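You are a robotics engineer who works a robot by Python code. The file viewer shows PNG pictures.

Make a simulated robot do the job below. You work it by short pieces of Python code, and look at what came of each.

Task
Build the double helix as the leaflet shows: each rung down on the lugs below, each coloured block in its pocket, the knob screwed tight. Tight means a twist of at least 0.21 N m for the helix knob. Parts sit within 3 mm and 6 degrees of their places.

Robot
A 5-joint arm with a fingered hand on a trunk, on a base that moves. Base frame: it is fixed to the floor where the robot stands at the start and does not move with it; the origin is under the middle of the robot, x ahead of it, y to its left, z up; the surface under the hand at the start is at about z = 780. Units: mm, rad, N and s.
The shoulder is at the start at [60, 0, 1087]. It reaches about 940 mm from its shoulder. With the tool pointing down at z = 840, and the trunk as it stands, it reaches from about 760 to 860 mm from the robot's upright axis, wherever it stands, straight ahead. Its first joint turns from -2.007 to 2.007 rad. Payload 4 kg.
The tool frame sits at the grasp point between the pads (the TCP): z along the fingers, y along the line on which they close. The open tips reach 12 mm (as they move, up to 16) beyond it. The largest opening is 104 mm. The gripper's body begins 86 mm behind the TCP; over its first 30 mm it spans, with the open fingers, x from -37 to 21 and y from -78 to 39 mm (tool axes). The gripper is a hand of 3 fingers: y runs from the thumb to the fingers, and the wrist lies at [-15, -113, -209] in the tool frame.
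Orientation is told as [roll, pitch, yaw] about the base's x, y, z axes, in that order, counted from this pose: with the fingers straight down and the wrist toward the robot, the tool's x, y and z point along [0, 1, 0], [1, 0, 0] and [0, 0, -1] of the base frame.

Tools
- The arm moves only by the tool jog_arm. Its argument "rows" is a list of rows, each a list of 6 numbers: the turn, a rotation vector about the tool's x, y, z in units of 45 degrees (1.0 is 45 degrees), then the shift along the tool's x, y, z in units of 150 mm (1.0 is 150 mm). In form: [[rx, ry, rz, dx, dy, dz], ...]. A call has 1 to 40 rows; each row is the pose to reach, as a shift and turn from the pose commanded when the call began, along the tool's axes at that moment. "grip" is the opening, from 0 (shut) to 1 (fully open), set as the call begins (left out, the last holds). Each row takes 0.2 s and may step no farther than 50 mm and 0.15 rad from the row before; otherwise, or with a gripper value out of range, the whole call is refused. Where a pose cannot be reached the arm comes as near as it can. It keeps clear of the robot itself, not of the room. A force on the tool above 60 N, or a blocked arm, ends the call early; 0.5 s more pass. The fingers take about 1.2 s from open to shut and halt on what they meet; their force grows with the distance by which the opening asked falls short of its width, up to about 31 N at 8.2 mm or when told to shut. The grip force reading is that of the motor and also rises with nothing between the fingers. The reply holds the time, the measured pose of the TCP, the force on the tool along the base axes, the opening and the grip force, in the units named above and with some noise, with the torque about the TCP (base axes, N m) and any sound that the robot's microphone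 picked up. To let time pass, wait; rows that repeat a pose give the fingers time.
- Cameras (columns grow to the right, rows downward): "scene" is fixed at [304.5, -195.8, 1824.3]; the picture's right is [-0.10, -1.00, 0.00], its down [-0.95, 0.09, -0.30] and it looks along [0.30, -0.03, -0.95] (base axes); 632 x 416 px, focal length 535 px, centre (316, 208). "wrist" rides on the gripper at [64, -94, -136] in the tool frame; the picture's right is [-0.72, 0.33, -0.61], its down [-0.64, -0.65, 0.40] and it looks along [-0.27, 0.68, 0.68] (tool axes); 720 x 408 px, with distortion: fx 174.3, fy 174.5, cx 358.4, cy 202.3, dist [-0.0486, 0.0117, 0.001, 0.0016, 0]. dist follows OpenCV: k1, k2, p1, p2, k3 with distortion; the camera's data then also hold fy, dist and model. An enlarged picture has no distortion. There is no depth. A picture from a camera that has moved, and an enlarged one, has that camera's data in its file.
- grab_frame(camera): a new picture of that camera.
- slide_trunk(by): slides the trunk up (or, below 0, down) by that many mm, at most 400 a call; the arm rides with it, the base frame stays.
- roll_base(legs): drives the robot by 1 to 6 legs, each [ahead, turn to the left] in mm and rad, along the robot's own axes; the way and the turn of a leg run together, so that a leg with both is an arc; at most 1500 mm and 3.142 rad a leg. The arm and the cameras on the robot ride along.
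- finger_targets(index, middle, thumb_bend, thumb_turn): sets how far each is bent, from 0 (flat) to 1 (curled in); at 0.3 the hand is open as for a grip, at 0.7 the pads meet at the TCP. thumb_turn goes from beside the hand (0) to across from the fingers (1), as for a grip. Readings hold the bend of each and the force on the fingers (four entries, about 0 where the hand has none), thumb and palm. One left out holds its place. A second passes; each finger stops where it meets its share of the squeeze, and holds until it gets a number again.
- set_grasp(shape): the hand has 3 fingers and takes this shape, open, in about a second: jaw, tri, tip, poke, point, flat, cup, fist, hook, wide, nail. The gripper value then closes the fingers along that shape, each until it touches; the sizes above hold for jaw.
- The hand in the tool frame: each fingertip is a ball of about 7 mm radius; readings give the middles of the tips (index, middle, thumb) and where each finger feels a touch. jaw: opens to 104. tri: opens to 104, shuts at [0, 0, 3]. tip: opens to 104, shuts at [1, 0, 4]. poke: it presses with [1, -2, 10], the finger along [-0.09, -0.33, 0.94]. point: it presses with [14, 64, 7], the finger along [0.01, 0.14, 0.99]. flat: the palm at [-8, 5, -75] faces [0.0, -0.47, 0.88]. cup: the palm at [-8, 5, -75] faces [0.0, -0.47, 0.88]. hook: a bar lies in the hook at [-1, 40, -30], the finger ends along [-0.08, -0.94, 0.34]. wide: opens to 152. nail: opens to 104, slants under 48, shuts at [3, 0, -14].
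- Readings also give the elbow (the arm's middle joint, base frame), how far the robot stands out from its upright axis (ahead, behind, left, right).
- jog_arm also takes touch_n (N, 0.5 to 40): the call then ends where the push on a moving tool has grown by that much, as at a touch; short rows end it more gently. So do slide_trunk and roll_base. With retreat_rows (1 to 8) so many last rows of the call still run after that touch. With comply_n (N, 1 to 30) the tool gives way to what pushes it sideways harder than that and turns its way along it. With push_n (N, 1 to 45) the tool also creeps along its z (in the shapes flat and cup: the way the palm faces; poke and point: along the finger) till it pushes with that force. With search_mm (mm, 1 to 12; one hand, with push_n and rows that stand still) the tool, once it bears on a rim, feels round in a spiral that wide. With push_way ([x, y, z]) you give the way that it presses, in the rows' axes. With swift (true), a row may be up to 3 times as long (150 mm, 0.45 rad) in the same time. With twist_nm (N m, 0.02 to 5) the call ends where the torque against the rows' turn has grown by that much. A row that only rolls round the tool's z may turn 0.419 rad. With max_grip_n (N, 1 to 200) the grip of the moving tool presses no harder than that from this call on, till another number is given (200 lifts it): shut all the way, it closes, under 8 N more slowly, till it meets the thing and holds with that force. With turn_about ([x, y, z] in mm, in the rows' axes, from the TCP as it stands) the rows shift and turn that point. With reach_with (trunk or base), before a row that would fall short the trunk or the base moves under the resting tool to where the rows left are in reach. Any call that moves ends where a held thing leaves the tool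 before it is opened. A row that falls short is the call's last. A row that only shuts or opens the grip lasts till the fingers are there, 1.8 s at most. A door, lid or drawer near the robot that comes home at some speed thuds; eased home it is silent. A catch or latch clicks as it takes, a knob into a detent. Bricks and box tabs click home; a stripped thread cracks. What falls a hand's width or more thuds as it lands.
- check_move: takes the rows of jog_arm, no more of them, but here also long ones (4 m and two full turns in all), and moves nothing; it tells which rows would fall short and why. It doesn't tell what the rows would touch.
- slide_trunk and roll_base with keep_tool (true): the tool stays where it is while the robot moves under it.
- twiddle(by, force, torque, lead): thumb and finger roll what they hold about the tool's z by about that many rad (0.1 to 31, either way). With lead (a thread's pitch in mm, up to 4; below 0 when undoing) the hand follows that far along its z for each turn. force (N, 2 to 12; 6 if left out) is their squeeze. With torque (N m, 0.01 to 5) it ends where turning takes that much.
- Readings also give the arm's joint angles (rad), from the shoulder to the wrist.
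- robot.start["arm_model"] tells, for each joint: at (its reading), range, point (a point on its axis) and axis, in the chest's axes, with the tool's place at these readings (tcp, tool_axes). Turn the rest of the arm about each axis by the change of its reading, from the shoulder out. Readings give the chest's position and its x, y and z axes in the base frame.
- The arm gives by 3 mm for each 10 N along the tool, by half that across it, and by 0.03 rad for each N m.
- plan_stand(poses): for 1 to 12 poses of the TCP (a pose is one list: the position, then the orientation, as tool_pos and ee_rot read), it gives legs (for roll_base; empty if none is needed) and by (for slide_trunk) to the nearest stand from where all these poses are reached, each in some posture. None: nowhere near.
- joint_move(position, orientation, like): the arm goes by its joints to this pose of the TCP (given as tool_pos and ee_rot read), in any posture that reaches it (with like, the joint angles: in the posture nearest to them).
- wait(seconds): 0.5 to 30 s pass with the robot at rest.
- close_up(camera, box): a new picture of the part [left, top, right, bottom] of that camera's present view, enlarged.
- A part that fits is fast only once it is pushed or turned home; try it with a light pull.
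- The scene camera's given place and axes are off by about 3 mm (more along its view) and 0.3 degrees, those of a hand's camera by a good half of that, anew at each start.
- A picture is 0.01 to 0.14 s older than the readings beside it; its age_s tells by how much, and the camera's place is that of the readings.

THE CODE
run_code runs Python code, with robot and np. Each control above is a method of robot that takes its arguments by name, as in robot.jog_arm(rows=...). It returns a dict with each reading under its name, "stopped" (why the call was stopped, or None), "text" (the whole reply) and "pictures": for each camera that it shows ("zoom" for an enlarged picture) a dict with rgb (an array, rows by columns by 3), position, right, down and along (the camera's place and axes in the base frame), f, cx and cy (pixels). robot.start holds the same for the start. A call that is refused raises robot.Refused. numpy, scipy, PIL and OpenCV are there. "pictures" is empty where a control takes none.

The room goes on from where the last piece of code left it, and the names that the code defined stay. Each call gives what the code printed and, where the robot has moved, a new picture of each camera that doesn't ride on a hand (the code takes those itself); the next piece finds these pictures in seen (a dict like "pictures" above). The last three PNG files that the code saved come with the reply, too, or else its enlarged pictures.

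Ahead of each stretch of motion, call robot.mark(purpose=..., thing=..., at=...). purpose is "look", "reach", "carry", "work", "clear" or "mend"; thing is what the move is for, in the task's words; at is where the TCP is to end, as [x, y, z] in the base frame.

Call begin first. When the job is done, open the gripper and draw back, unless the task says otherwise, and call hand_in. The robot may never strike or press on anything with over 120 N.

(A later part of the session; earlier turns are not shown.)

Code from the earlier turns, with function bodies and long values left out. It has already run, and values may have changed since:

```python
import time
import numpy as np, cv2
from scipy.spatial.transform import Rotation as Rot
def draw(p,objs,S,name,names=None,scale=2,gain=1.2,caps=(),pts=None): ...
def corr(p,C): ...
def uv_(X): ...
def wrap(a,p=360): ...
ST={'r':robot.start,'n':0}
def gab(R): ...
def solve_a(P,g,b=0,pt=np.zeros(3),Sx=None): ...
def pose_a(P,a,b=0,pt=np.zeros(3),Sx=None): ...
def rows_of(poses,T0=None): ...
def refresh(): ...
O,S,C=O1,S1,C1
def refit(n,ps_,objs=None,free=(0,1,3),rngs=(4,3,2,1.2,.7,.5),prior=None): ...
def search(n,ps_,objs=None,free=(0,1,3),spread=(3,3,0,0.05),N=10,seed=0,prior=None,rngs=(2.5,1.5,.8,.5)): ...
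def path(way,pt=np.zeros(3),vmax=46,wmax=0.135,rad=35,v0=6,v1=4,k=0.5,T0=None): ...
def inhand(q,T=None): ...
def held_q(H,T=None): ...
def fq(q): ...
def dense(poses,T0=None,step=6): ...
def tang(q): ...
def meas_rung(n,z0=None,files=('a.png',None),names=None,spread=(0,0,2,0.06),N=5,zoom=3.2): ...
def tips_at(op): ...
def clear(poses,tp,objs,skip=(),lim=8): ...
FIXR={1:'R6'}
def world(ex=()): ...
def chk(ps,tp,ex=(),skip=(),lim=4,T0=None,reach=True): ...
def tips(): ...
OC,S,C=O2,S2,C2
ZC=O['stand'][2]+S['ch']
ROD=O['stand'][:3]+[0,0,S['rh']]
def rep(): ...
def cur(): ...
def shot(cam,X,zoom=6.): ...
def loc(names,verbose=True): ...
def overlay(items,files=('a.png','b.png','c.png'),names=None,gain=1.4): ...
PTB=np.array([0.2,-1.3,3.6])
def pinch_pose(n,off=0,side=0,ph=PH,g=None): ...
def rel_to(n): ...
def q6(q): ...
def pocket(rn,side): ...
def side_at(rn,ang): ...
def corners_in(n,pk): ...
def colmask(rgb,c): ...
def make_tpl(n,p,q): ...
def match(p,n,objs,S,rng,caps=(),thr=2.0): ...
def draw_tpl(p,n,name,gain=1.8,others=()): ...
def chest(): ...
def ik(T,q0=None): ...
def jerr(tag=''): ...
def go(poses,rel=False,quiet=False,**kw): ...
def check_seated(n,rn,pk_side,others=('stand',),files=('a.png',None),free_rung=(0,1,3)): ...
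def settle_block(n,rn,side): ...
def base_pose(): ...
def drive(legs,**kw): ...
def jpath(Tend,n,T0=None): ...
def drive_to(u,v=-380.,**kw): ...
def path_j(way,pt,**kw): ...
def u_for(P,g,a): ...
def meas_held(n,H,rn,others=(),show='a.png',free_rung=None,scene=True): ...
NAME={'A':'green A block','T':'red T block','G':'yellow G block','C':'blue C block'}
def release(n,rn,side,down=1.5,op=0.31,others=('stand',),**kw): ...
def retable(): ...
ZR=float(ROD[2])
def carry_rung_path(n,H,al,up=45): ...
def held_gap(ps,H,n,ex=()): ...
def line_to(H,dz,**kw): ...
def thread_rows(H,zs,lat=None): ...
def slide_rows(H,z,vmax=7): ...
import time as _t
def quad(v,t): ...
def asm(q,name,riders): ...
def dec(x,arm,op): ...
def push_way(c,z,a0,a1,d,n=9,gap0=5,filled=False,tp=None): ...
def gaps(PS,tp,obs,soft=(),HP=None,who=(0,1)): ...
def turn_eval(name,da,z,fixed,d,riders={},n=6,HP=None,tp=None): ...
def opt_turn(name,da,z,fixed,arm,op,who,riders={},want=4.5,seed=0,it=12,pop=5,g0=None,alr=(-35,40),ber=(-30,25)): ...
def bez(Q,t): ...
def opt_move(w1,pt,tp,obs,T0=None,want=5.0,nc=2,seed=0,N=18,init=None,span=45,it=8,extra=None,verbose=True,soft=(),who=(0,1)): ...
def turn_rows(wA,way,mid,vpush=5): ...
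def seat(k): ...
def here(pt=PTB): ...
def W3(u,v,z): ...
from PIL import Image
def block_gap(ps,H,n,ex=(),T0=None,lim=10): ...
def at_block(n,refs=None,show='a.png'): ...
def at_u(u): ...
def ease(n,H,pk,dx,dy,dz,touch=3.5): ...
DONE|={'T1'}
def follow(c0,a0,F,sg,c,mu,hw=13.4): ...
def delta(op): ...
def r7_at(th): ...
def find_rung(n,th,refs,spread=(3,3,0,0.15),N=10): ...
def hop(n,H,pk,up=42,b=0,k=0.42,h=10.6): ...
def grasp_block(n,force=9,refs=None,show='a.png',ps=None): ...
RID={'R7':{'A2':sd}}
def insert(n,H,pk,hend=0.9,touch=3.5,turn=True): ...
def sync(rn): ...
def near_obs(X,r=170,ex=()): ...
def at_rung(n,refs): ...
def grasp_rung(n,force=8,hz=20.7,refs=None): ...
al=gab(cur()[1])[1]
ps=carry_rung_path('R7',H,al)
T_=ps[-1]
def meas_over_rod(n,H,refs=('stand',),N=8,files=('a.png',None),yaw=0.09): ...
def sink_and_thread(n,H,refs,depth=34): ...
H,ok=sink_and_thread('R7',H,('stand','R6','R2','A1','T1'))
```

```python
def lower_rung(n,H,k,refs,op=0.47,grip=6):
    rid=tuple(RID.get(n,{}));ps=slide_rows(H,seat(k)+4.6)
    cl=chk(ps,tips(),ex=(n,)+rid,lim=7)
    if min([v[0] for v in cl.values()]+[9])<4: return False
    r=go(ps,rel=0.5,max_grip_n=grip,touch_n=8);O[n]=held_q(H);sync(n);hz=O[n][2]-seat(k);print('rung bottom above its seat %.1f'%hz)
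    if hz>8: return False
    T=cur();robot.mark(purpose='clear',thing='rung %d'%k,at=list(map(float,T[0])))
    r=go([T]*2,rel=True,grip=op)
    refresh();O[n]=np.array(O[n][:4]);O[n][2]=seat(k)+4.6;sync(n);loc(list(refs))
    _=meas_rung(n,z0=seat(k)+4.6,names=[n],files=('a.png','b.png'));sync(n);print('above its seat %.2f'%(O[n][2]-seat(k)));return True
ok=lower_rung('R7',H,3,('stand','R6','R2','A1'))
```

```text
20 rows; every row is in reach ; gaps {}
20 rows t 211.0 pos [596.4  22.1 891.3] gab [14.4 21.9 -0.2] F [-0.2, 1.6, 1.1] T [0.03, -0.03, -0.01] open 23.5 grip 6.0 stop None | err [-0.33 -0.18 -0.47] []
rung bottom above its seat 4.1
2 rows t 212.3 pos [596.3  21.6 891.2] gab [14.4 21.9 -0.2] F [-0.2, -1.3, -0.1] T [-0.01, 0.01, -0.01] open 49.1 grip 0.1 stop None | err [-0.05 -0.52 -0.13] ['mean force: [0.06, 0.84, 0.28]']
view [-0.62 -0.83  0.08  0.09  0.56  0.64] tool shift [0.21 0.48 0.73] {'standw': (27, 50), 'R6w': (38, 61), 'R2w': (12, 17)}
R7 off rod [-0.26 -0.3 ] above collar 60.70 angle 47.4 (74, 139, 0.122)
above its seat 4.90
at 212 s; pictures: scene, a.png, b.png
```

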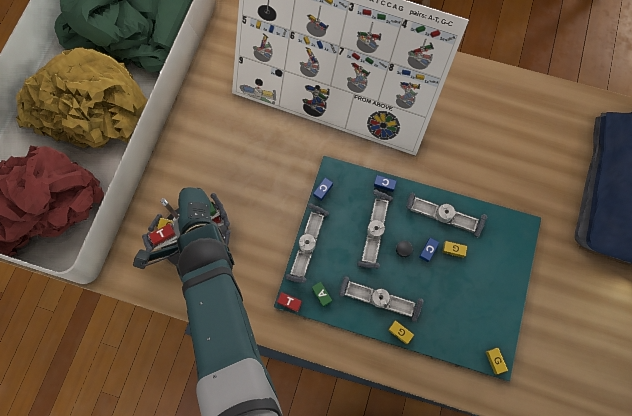

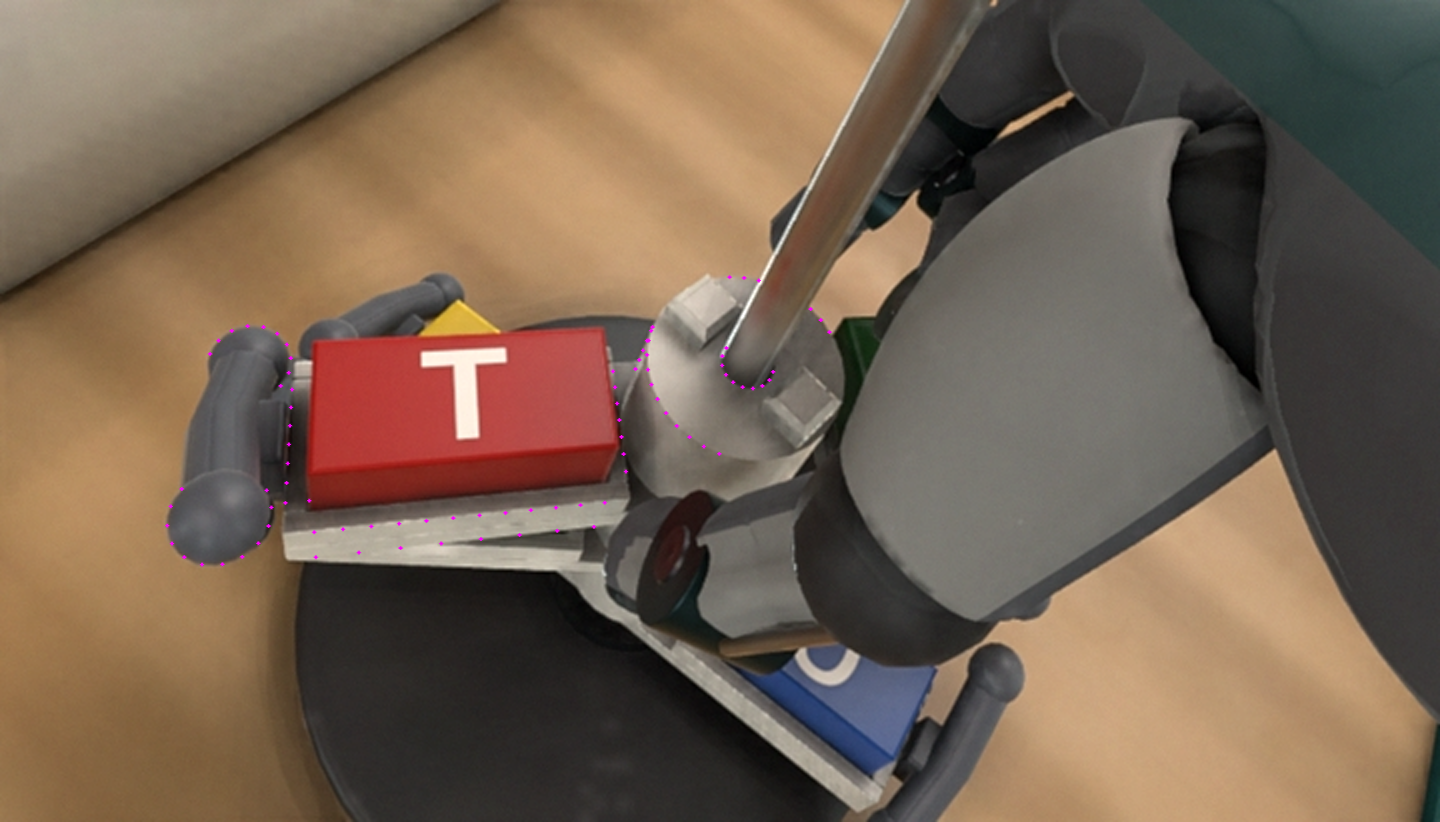

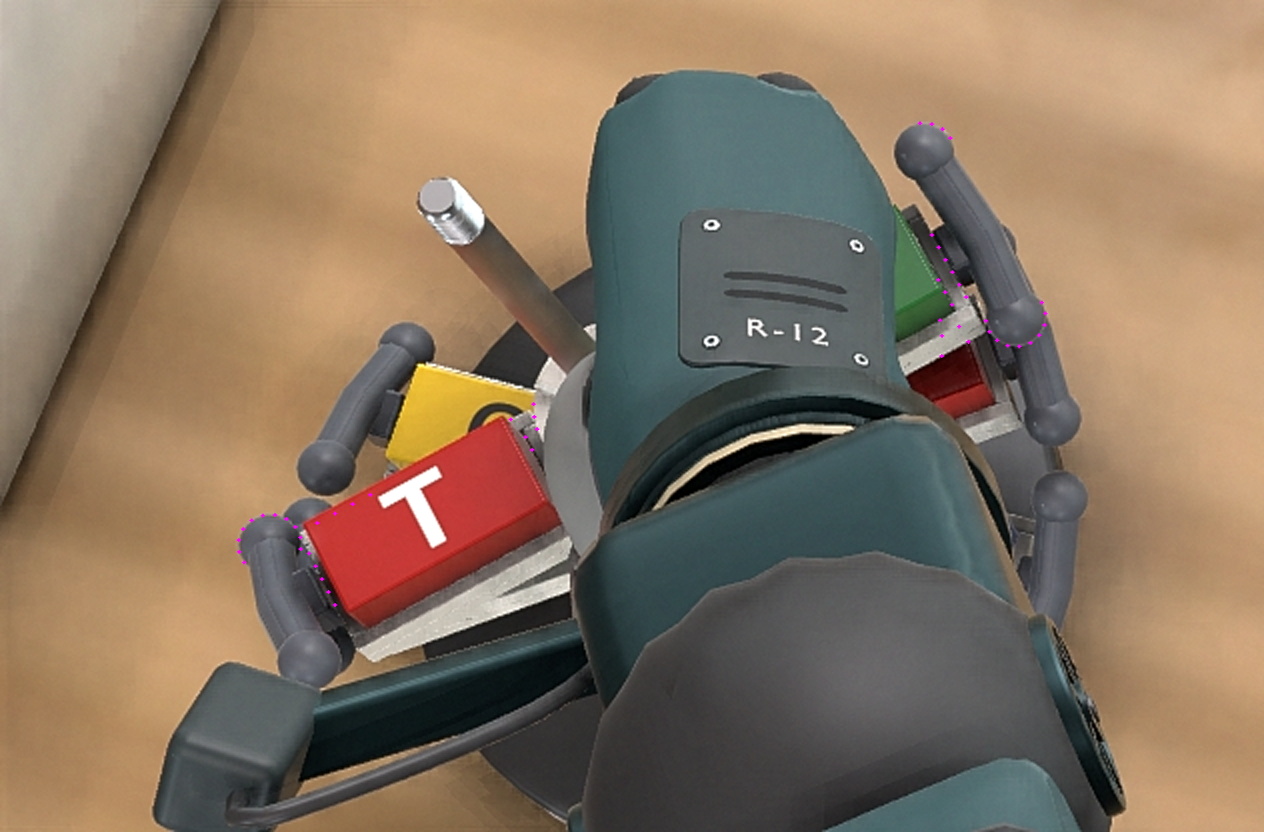

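```python
def stack(ex=()): return {n:O[n] for n in ['stand']+sorted(DONE) if n not in ex and n in O}
fixed=stack();zr=O['R7'][2];da=75.3-tang(O['R7']);print(da,list(fixed))
t0=_t.time();RES=[opt_turn('R7',da,zr,fixed,0,49,(0,),riders=RID['R7'],it=8)];print(_t.time()-t0)
```

```text
27.913320227383636 ['stand', 'A1', 'C4', 'G1', 'R2', 'R6', 'T1']
(47) cost 0.64 {'op': 49, 'arm': 0, 'who': [0], 'r': [42.5, 43.5, 45.0], 'al': [38.9, 38.9, 38.9], 'be': [-32.0, -32.0, -32.0], 'hz': 7.0} min (4.56, 'ix2/A2') pusher i42 i43 i43 i44 i44 i44 i45
9.729305028915405
at 212 s; pictures: none, as the robot has not moved
```

```python
t0=_t.time();RES=[opt_turn('R7',da,zr,fixed,0,49,(1,),riders=RID['R7'],it=8,seed=s_) for s_ in(0,1)];print(_t.time()-t0)
d=min(RES,key=lambda r:r[0])[1];tp=tips()
a0=tang(O['R7'])+180*d['arm']
way,aa,mid,cr=push_way(O['stand'],zr,a0,a0+da,d,n=7,tp=tp,filled=True)
wA=opt_move(way[0],mid,tp,{**fixed,**asm(O['R7'],'R7',RID['R7'])},it=4,span=30)
for w in wA[::3]+way[::2]: print((uv_(w[0])-uv_(ROD)).round(1),round(w[0][2]-zr,1),round(w[1],1),round(w[2],1))
```

```text
(47) cost 0.03 {'op': 49, 'arm': 0, 'who': [1], 'r': [54.1, 54.0, 54.0], 'al': [20.2, 20.3, 20.2], 'be': [-0.4, -0.4, -0.5], 'hz': 7.0} min (8.77, 'th3/R2') pusher t54 t54 t54 t54 t54 t54 t54
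(47) cost 0.01 {'op': 49, 'arm': 0, 'who': [1], 'r': [49.5, 49.6, 49.6], 'al': [22.2, 22.2, 22.2], 'be': [-0.2, -0.1, -0.1], 'hz': 7.0} min (8.95, 'th3/R7') pusher t49 t50 t50 t50 t50 t50 t50
19.105039834976196
length 73 (straight 70) cost 89 ends 7.04 4.23 min inside (4.95, 'ix3/R7')  ctl [-2.0, -10.0, 1.0, -8.0, -5.0, 7.0, -2.0, 17.0, -24.0, -6.0]
[3.5 4.6] 21.2 20.5 -0.9
[13.  13.1] 20.7 16.4 -2.6
[20.6 21.6] 21.0 12.6 -3.7
[26.9 29.8] 20.9 9.9 -4.1
[32.6 37.5] 19.6 9.5 -3.9
[38.3 44.2] 16.2 12.1 -2.8
[44.6 49.8] 9.6 18.9 -1.0
[47.  51.3] 6.6 22.2 -0.2
[41.3 58.6] 6.6 22.2 -0.2
[36.5 65.8] 6.6 22.2 -0.1
[30.4 72.1] 6.5 22.2 -0.1
at 212 s; pictures: none, as the robot has not moved
```

```python
def do_turn(name,k,da,d,it=4,span=30,run=True,minok=3.5,refs=None,wA=None):
    fixed=stack();rid=RID.get(name,{});zr=O[name][2];tp=tips();a0=tang(O[name])+180*d['arm']
    PS,gp,_,cr=turn_eval(name,da,zr,fixed,d,rid,n=13,tp=tp);print('push: least gap',min(gp))
    way,aa,mid,cr=push_way(O['stand'],zr,a0,a0+da,d,n=max(6,int(abs(da)/6)),tp=tp,filled=bool(rid),gap0=6)
    obs={**fixed,**asm(O[name],name,rid)}
    wA=wA or opt_move(way[0],mid,tp,obs,it=it,span=span)
    A,B=turn_rows(wA,way,mid);ga=min(gaps(dense(A),tp,obs));print('approach',len(A),ga,'push',len(B))
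    for w in wA[::3]+way[::3]: print((uv_(w[0])-uv_(ROD)).round(0),round(w[0][2]-zr),round(w[1]),round(w[2]),end=' | ')
    txt=[robot.check_move(rows=rows_of(x))['text'].split('\n')[0] for x in(A,B)];print('\n',txt)
    if not run or ga[0]<minok or min(gp)[0]<minok or any('every row' not in t for t in txt): return wA
    robot.mark(purpose='work',thing='rung %d'%k,at=list(map(float,B[-1][0])))
    if len(A)+len(B)<=40: r=go(A+B,rel=0.4,touch_n=3)
    else:
        r=go(A,rel=0.5,touch_n=3)
        if not r['stopped']: r=go(B,rel=0.3,touch_n=3)
    O[name][3]+=np.radians(da);O[name][2]=seat(k)+1.5;sync(name)
    refresh();loc(refs or ['stand','R6','R2'])
    _=meas_rung(name,names=[name]+list(rid),files=('a.png','b.png'),spread=(0,0,2.5,0.08),N=8);sync(name);print('above its seat %.2f'%(O[name][2]-seat(k)))
d=dict(op=49,arm=0,who=[1],r=(48,48,48),al=(11,11,11),be=(-3,-3,-3),hz=7)
_=do_turn('R7',3,da,d)
```

```text
push: least gap (2.87, 'md2/R7')
length 66 (straight 61) cost 71 ends 7.04 1.4 min inside (3.39, 'md2/R7')  ctl [-8.0, -0.0, 3.0, -2.0, -1.0, 10.0, -6.0, 17.0, -1.0, -4.0]
approach 9 (1.4, 'md2/R7') push 9
[2. 3.] 21 21 -1 | [9. 9.] 22 19 -2 | [15. 17.] 22 17 -3 | [21. 26.] 22 16 -4 | [27. 35.] 21 14 -4 | [32. 42.] 18 13 -4 | [37. 47.] 11 11 -3 | [39. 47.] 8 11 -3 | [29. 60.] 8 11 -3 | [19. 71.] 8 11 -3 | 
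 ['every row is in reach', 'every row is in reach']
at 212 s; pictures: scene
```

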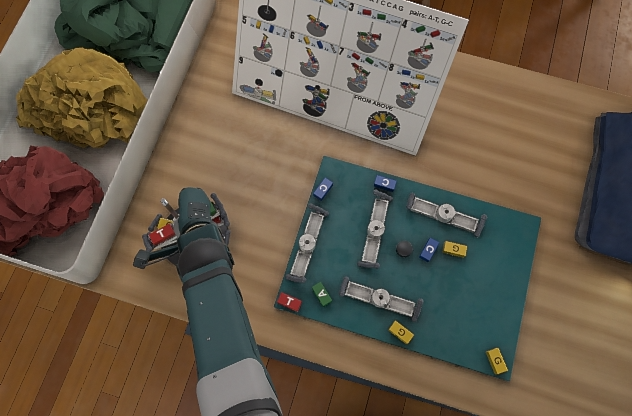

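```python
for al,be,r_ in((11,-10,48),(15,-8,48),(17,-4,48),(20,-4,46),(22,0,45)):
    d=dict(op=49,arm=0,who=[1],r=(r_,)*3,al=(al,)*3,be=(be,)*3,hz=7);PS,gp,way,cr=turn_eval('R7',da,zr,fixed,d,RID['R7'],n=7,tp=tips())
    print(al,be,r_,min(gp),gp[0])
d=dict(op=49,arm=0,who=[1],r=(47,)*3,al=(16,)*3,be=(-9,)*3,hz=7)
wA=do_turn('R7',3,da,d,run=False)
```

```text
11 -10 48 (6.28, 'md2/R7') (6.48, 'md2/R7')
15 -8 48 (7.09, 'md2/R7') (8.0, 'md2/R7')
17 -4 48 (7.6, 'md2/R7') (8.82, 'md2/R7')
20 -4 46 (8.37, 'md2/R7') (9.73, 'md2/R7')
22 0 45 (8.64, 'md2/R7') (9.96, 'md2/R7')
push: least gap (7.28, 'md2/R7')
length 64 (straight 62) cost 73 ends 7.04 5.23 min inside (4.96, 'md1/R7')  ctl [-6.0, -4.0, 7.0, -9.0, 0.0, 11.0, -14.0, 5.0, -9.0, -4.0]
approach 12 (5.0, 'th3/R7') push 9
[3. 4.] 22 20 -1 | [11. 11.] 23 16 -2 | [19. 20.] 22 14 -4 | [26. 29.] 21 12 -6 | [31. 37.] 19 12 -8 | [36. 44.] 16 13 -9 | [40. 47.] 13 15 -9 | [40. 47.] 12 16 -9 | [31. 60.] 12 16 -9 | [21. 71.] 12 16 -9 | 
 ['every row is in reach', 'every row is in reach']
at 212 s; pictures: scene
```

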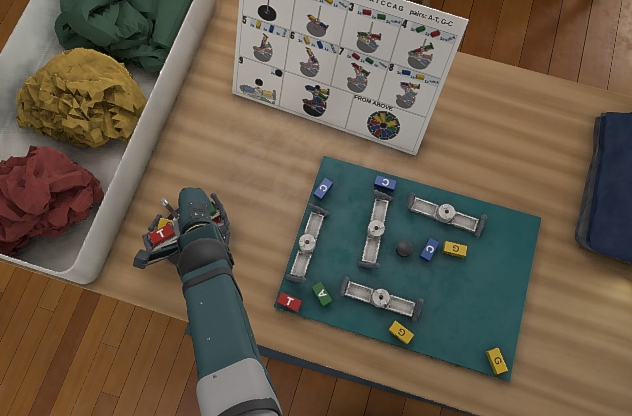

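```python
_=do_turn('R7',3,da,d,wA=wA)
```

```text
push: least gap (7.28, 'md2/R7')
approach 12 (5.0, 'th3/R7') push 9
[3. 4.] 22 20 -1 | [11. 11.] 23 16 -2 | [19. 20.] 22 14 -4 | [26. 29.] 21 12 -6 | [31. 37.] 19 12 -8 | [36. 44.] 16 13 -9 | [40. 47.] 13 15 -9 | [40. 47.] 12 16 -9 | [31. 60.] 12 16 -9 | [21. 71.] 12 16 -9 | 
 ['every row is in reach', 'every row is in reach']
21 rows t 217.7 pos [650.  -24.1 881.8] gab [19.2 16.  -9.2] F [-0.2, 0.1, 0.9] T [0.0, -0.01, 0.03] open 49.6 grip 0.1 stop None | err [-0.34 -0.36 -2.17] []
view [-0.02 -0.51 -1.62  0.07  0.57  1.33] tool shift [0.09 0.38 1.39] {'standw': (32, 37), 'R6w': (46, 83), 'R2w': (15, 60)}
R7 off rod [ 0.17 -0.43] above collar 56.19 angle 75.8 (116, 171, 0.083)
above its seat 0.39
at 218 s; pictures: scene, a.png, b.png
```

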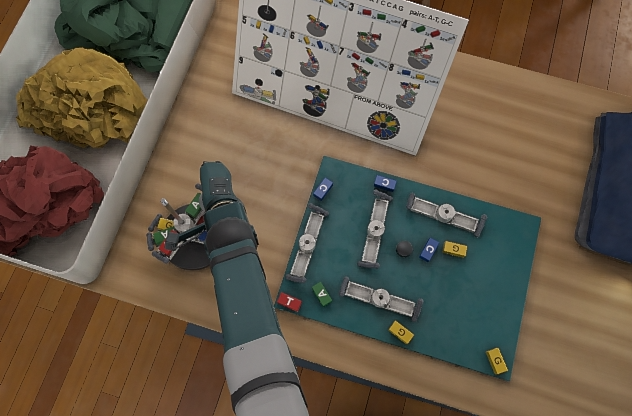

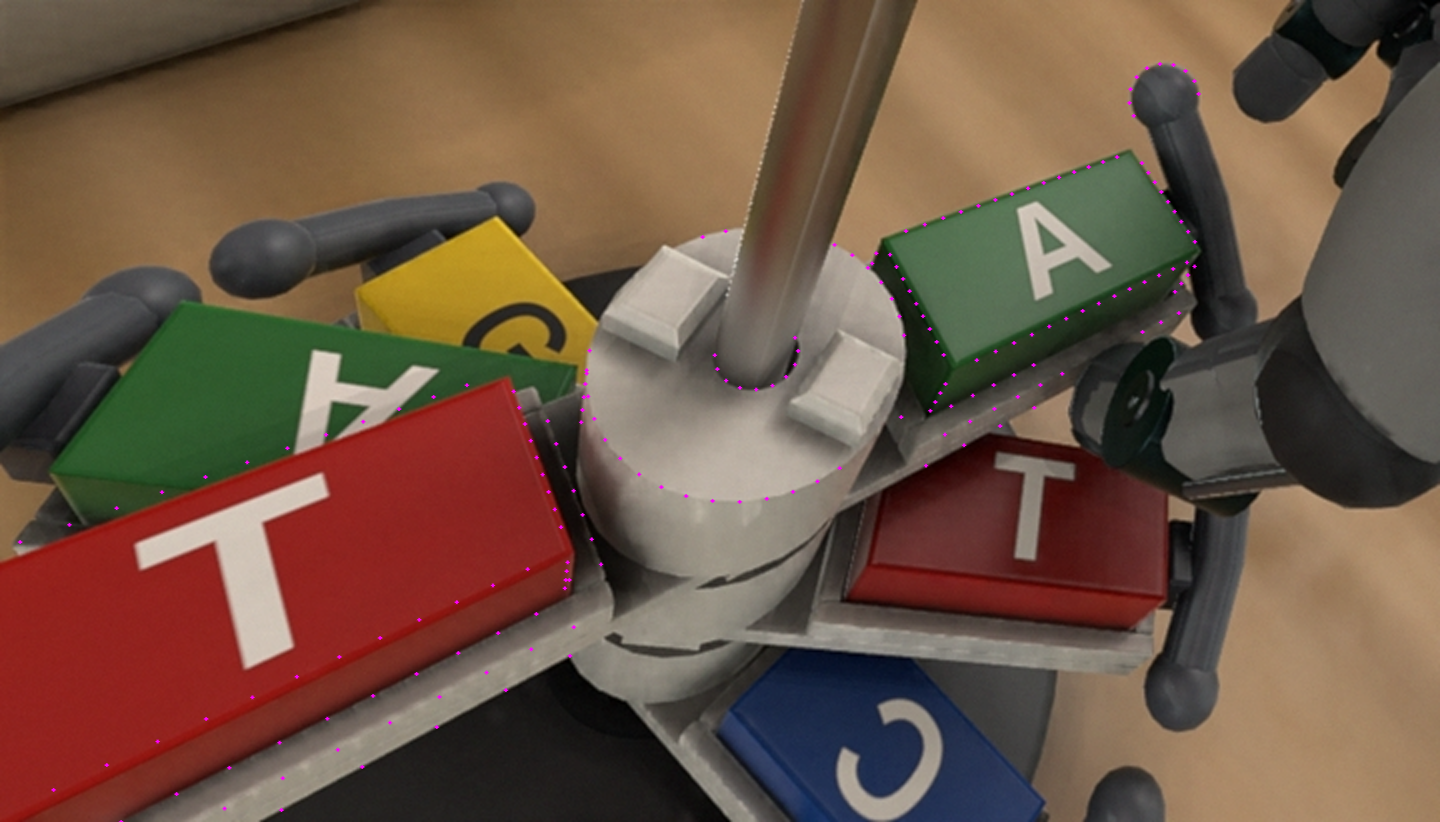

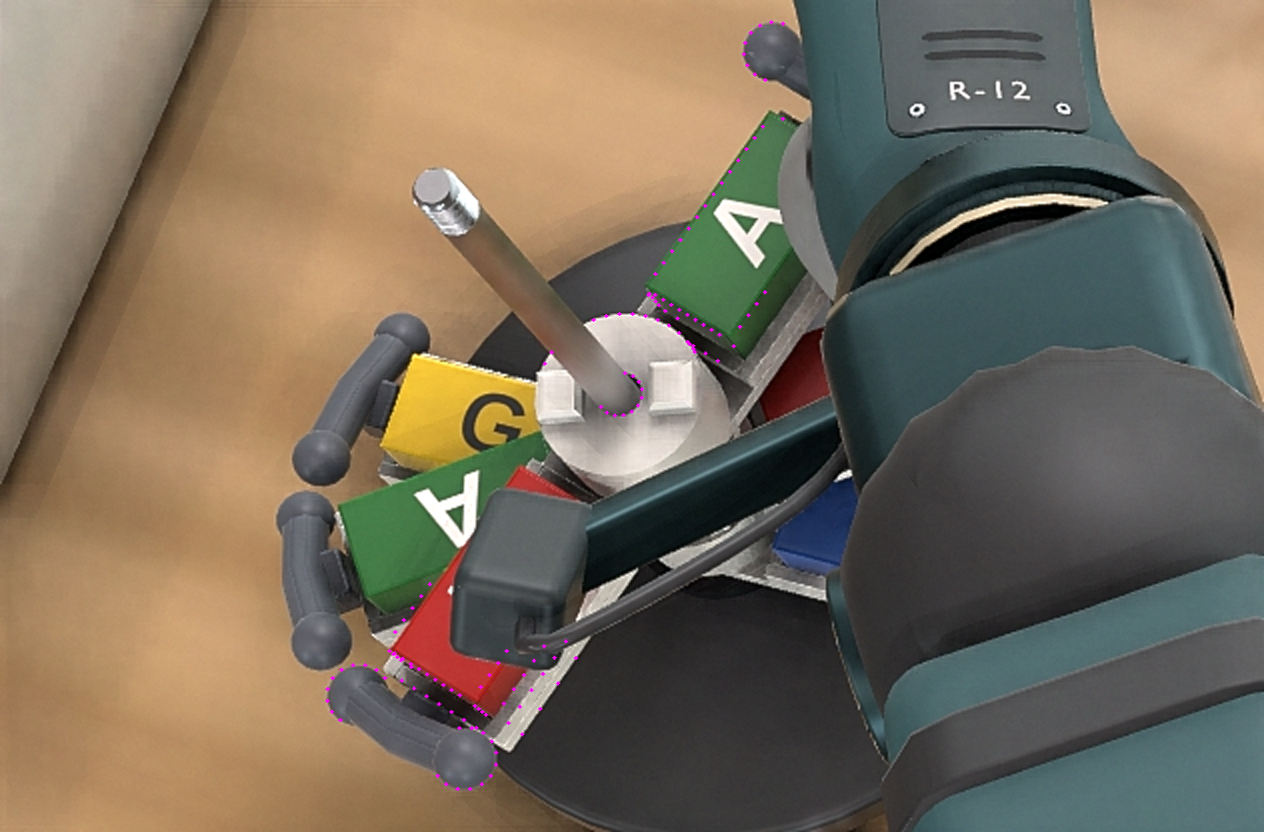

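```python
def seat(k): return ZC+28.0*(k-1)
DONE|={'R7','A2','T3'};FIXR[3]='R7'
for n_ in('G2','C3','R4'):
    z=shot('scene',O[n_][:3],6 if n_[0]!='R' else 5);q,e=search(n_,[z],N=3,spread=(1,1,0,.03));print(n_,fq(q-O[n_]),uv_(q[:3]),'%.1f'%tang(q),e)
P,a,g=pinch_pose('G2',g=3);print(a,g);h=here();g0=gab(cur()[1])
ps=path([(W3(h[0]+22,h[1]-2,h[2]+22),g0[1]-2,g0[2]+2),(W3(120,270,885),a+2,0),(P+[0,0,65],a,0),(P,a,0)],pt=PTB,rad=[22,100,45],v0=6,v1=3.3,k=0.42)
cl=chk(ps,tips_at(31),lim=7);cl=chk(ps[:5],tips_at(49),lim=7)
for sd in(0,1):
    pk=pocket('R4',sd);X=pk[:3]+[0,0,12];a_=solve_a(X,wrap(tang(pk),180),0,PTB);print(sd,uv_(X),a_,clear([pose_a(X,a_,0,PTB)],tips_at(30),world(('G2','C3')),lim=7))
```

```text
G2 [-0.03 -0.    0.    0.1 ] [250.73 283.74] 3.2 (76, 87, 0.023)
C3 [-0.02 -0.05  0.   -0.09] [203.28 268.  ] 76.8 (47, 70, 0.102)
R4 [0.07 0.04 0.   0.01] [215.83 348.12] -3.8 (224, 264, 0.086)
-2.7982587559556937 3.0759061216401733
19 rows; every row is in reach ; gaps {('th3', 'R7'): (2.7, 0), ('ix3', 'R7'): (6.9, 0), ('th3', 'A2'): (3.3, 0), ('th3', 'G2'): (5.2, 81), ('ix3', 'G2'): (6.8, 81)}
5 rows; every row is in reach ; gaps {('th3', 'R7'): (6.2, 0)}
0 [257.27 345.34] 1.7188807126177348 {('th3', 'R4'): (4.2, 0), ('ix3', 'R4'): (4.8, 0)}
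1 [174.51 350.8 ] 6.395706888614381 {('th3', 'R4'): (4.2, 0), ('ix3', 'R4'): (4.8, 0)}
at 218 s; pictures: scene, 1363_zoom.png, 1364_zoom.png, 1365_zoom.png
```

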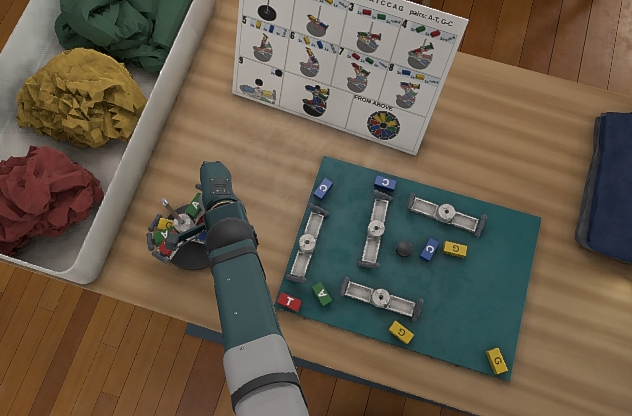

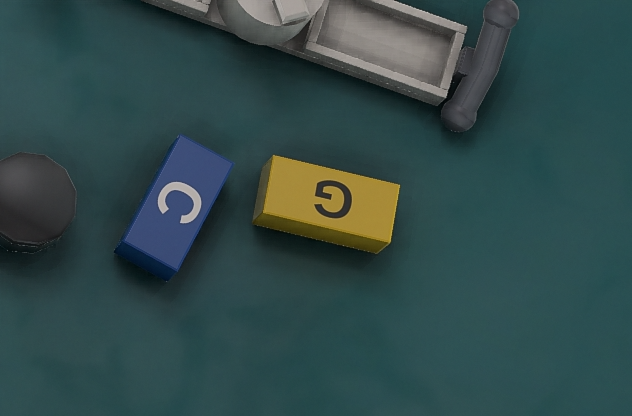

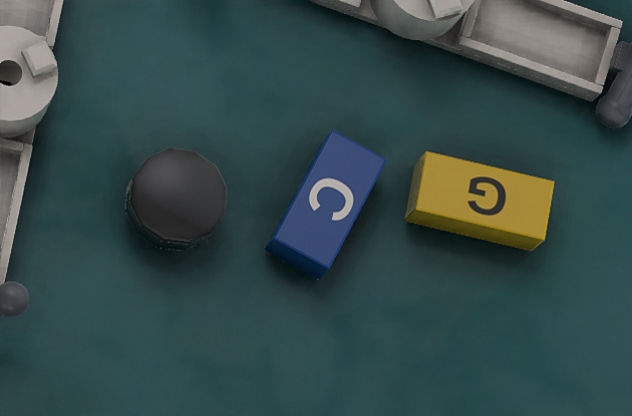

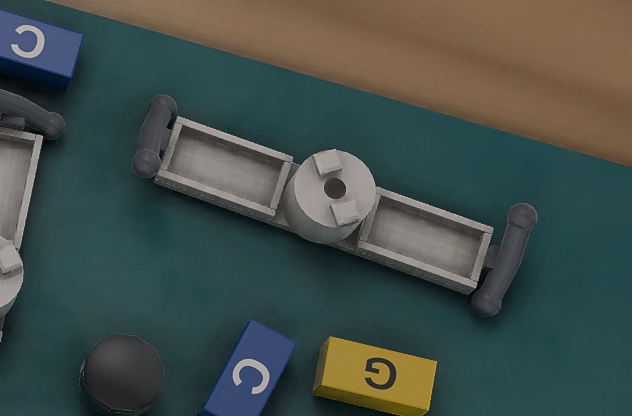

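```python
P,a,g=pinch_pose('G2',g=3,side=1.5)
ps=path([(W3(h[0]+22,h[1]-2,h[2]+22),g0[1]-2,g0[2]+2),(W3(120,270,885),a+2,0),(P+[0,0,65],a,0),(P,a,0)],pt=PTB,rad=[22,100,45],v0=6,v1=3.3,k=0.42)
cl=chk(ps,tips(),lim=8)
if min(v[0] for v in cl.values())>3:
    robot.mark(purpose='reach',thing=NAME['G'],at=list(map(float,ps[-1][0])))
    r=go(ps)
    d_=at_block('G2',refs=['R4','R3','C3','R5'])
    Image.fromarray(shot('scene',O['R7'][:3],5.5)['rgb']).save('b.png')
```

```text
19 rows; every row is in reach ; gaps {('th3', 'R7'): (6.4, 0), ('ix3', 'R4'): (4.3, 82), ('ix2', 'R4'): (4.9, 82)}
19 rows t 221.8 pos [ 517.5 -488.   807.1] gab [ 3.2 -2.9 -0.1] F [0.3, -0.1, 0.0] T [0.03, -0.02, -0.03] open 49.5 grip 0.0 stop None | err [-0.45 -0.52  1.27] []
view [ 0.47  0.95 -1.99  0.99  0.93  0.87] tool shift [0.67 0.86 0.76] {'R4w': (158, 179), 'R3w': (214, 224), 'C3w': (65, 65), 'R5w': (49, 49)}
G2 moved [0.02 0.05 0.   0.02] angle 3.1 (80, 97, 0.087)
pinch in block frame [-0.15  2.19 14.22]
at 222 s; pictures: scene, a.png, b.png
```

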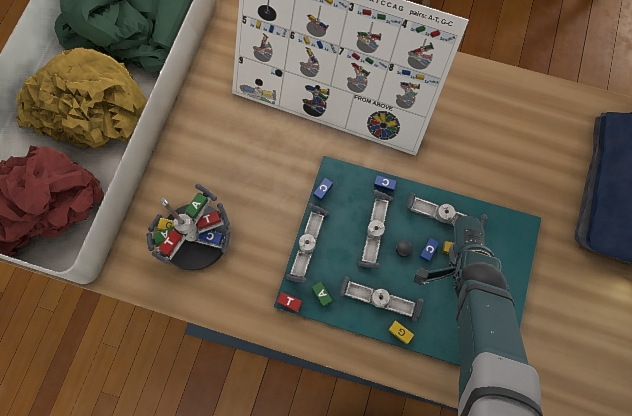

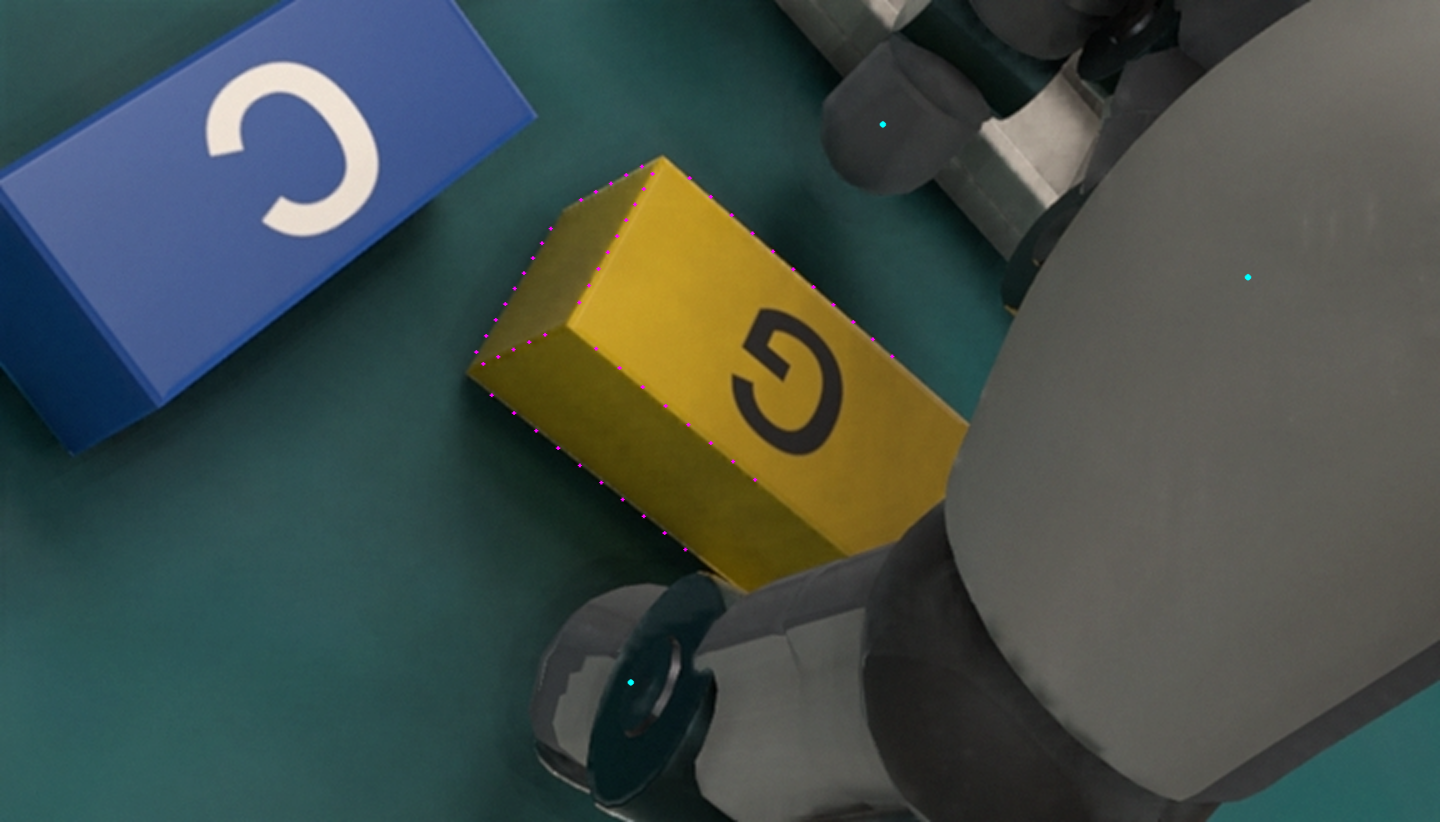

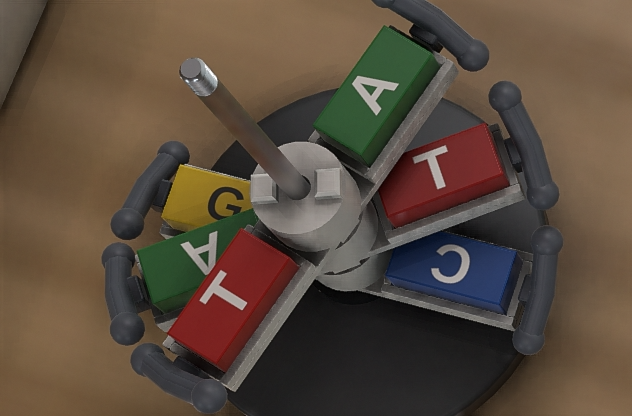

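```python
T=cur()
H=grasp_block('G2',force=9,refs=['R4','R3','C3','R5'],ps=[(T[0]+[0,0,-2.3],T[1])],show='b.png')
sd=side_at('R4',-4);pk=pocket('R4',sd)
ps,m=hop('G2',H,pk,up=30);d_=rel_to('G2')
if m>3 and abs(d_[0])<3 and abs(d_[1])<1.6 and d_[2]<13.5:
    robot.mark(purpose='carry',thing=NAME['G'],at=list(map(float,pk[:3]+[0,0,15])))
    r=go(ps)
    H=meas_held('G2',H,'R4',('R3','C3','C2'),free_rung=(3,));pk=pocket('R4',sd);_=corners_in('G2',pk)
```

```text
1 rows t 222.5 pos [ 517.7 -488.2  803.8] gab [ 3.2 -2.9 -0.1] F [-0.1, -1.1, 0.0] T [0.02, 0.0, 0.01] open 37.3 grip 0.0 stop None | err [ 0.04 -1.52 -0.11] []
view [ 0.9   0.31  0.74 -0.    1.41 -0.68] tool shift [ 0.03  1.57 -0.78] {'R4w': (153, 172), 'R3w': (216, 226), 'C3w': (65, 65), 'R5w': (48, 48)}
G2 moved [-0.46  0.23  0.   -0.3 ] angle 2.8 (73, 89, 0.044)
pinch in block frame [-0.29 -0.08 11.17] tilt [-0.35 -0.17] {'G2w': (48, 49), 'G2s': (37, 37)} template (168, 52) tips [ 0.11 15.95  3.92] [ -0.01 -18.18   2.93]
9 rows; every row is in reach ; gaps {}
alpha 1.4 beta 0.0 block tilt [ 3.48 -2.06] block gaps {'R4': (4.8, 11)}
9 rows t 225.3 pos [ 568.8 -516.1  820.2] gab [-3.3  1.4  0.1] F [-0.4, 0.2, -0.4] T [0.03, 0.0, 0.0] open 13.8 grip 9.1 stop None | err [-0.7   0.65 -1.49] []
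view [ 1.4  0.8 -0.8  0.3 -0.   1.1] in-hand change [ 0.06 -0.12 -0.17] [-0.84  0.02 -0.89] {'R4w': (84, 85), 'R3w': (127, 132), 'C3w': (46, 46), 'C2w': (56, 78), 'R4s': (164, 178)} {'G2w': (154, 162), 'G2s': (36, 37)} rung moved [ 0.    0.    0.   -0.03]
middle in pocket frame [-0.63 -0.98 11.68] yaw 1.0 x -21.75 20.49 y -11.37 9.41 z [10.4 10.1 13.3 12.9]
at 225 s; pictures: scene, b.png, a.png
```

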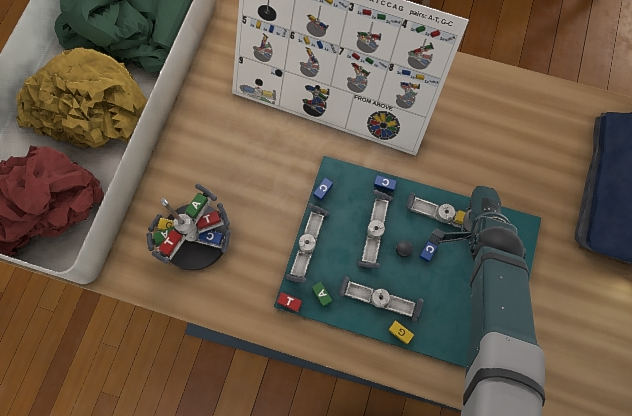

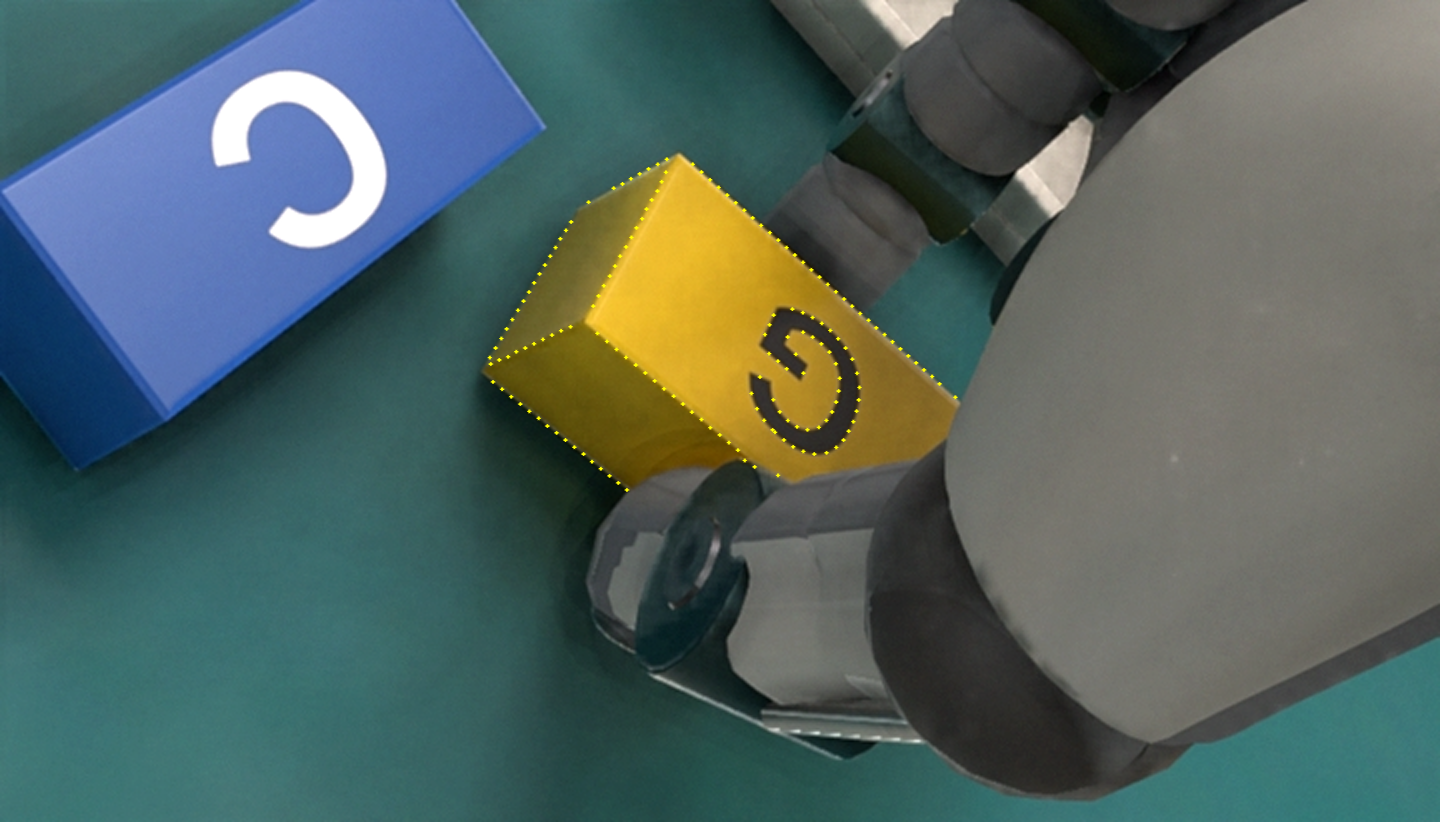

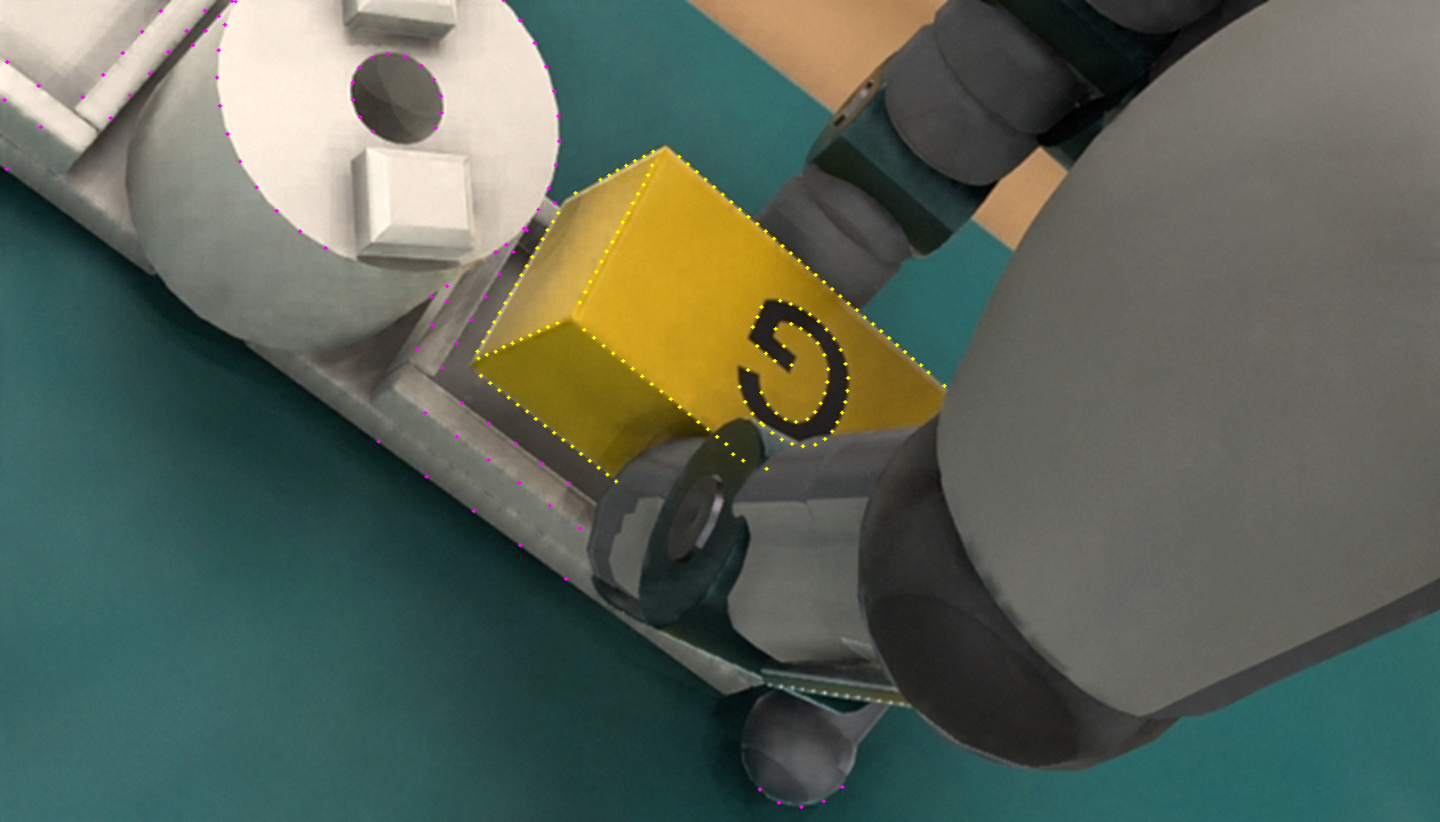

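```python
def inside(L): return abs(L[:,1]).max()<11.3 and abs(L[:,0]).max()<22.2 and L[:,2].min()<3.2 and (L[:,2].max()<4.2 or (L[:,2].max()-L[:,2].min()>4 and L[:,2].min()<1.5))
r=insert('G2',H,pk)
H=meas_held('G2',H,'R4',('R3','C3','C2'),free_rung=(0,1,3),show='b.png');pk=pocket('R4',sd);L=corners_in('G2',pk)
if inside(L):
    release('G2','R4',sd,down=float(np.clip(L[:,2].min(),0,1.5)),op=0.31,others=('R3','C3','C2'),files=('a.png',None))
```

```text
7 rows t 227.0 pos [ 570.3 -519.3  812.4] gab [-4.3  2.  -0.1] F [0.2, 0.6, 0.2] T [0.02, 0.02, -0.01] open 13.8 grip 9.1 stop None | err [-0.09 -0.44  1.52] []
view [0.9 1.3 0.5 0.2 0.2 0.5] in-hand change [ 0.05 -0.14 -0.16] [ 0.09 -0.02  0.05] {'R4w': (76, 77), 'R3w': (116, 118), 'C3w': (46, 46), 'C2w': (47, 74), 'R4s': (160, 178)} {'G2w': (160, 160), 'G2s': (36, 39)} rung moved [0.07 0.02 0.   0.04]
middle in pocket frame [-0.09 -0.09  4.67] yaw 0.0 x -21.03 20.85 y -10.11 9.94 z [3.2 2.8 6.6 6.1]
at 227 s; pictures: scene, b.png
```

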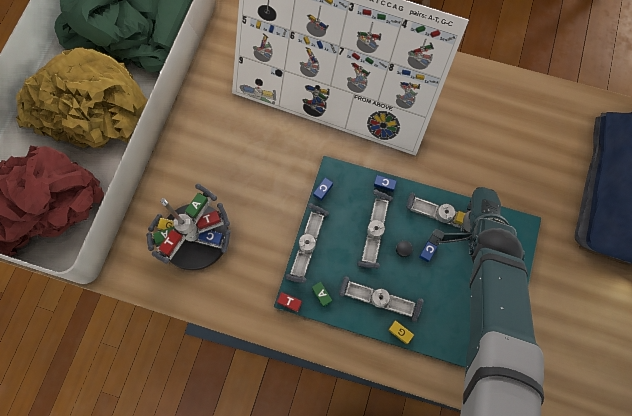

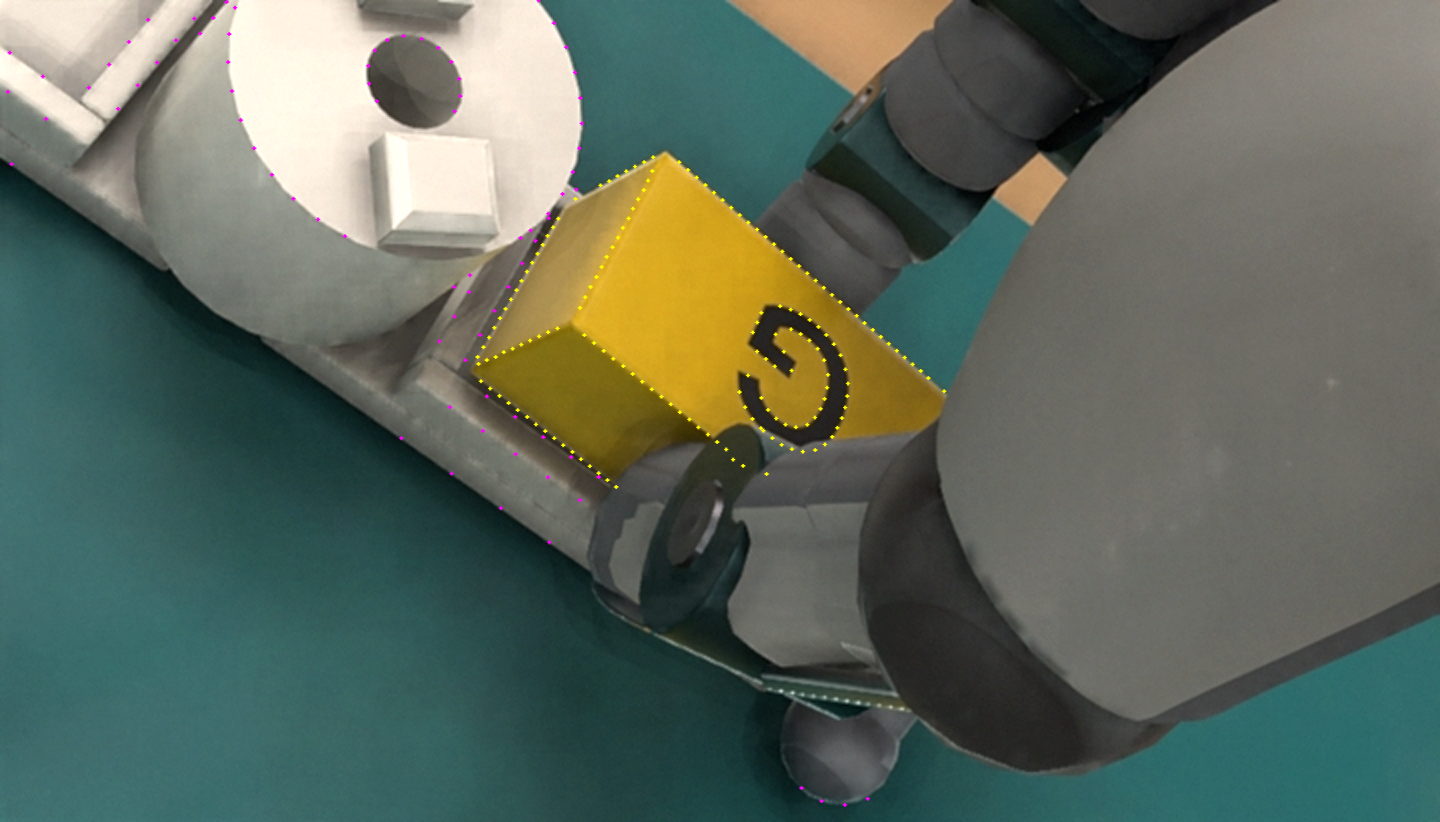

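```python
r=ease('G2',H,pk,0.1,0.0,-2.7)
release('G2','R4',sd,down=0,op=0.31,others=('R3','C3','C2'),files=('a.png',None))
settle_block('G2','R4',sd);RID['R4']={'G2':sd}
```

```text
3 rows t 227.8 pos [ 570.4 -517.2  810.2] gab [-4.3  2.  -0.1] F [-0.5, -0.1, -0.4] T [0.03, 0.01, -0.01] open 13.8 grip 8.6 stop None | err [ 0.57  0.76 -0.69] []
3 rows t 229.6 pos [ 570.4 -517.1  810.5] gab [-4.3  2.  -0.1] F [-0.5, 0.5, 0.3] T [0.0, -0.02, 0.01] open 30.7 grip 0.0 stop None | err [ 0.04 -0.01  0.24] ['mean force: [-0.01, 0.07, -0.09]']
R4 moved [-0.01 -0.02  0.   -0.02] angle -3.8 {'R4w': (82, 85), 'R3w': (110, 115), 'C3w': (46, 46), 'C2w': (46, 75), 'R4s': (164, 178)} {'G2w': (32, 34), 'G2s': (17, 25)}
middle in pocket frame [ 0.28  0.09 -0.16] yaw 0.2 x -20.76 21.32 y -10.0 10.17 z [-0.  -0.1 -0.2 -0.3]
at 230 s; pictures: scene, a.png
```

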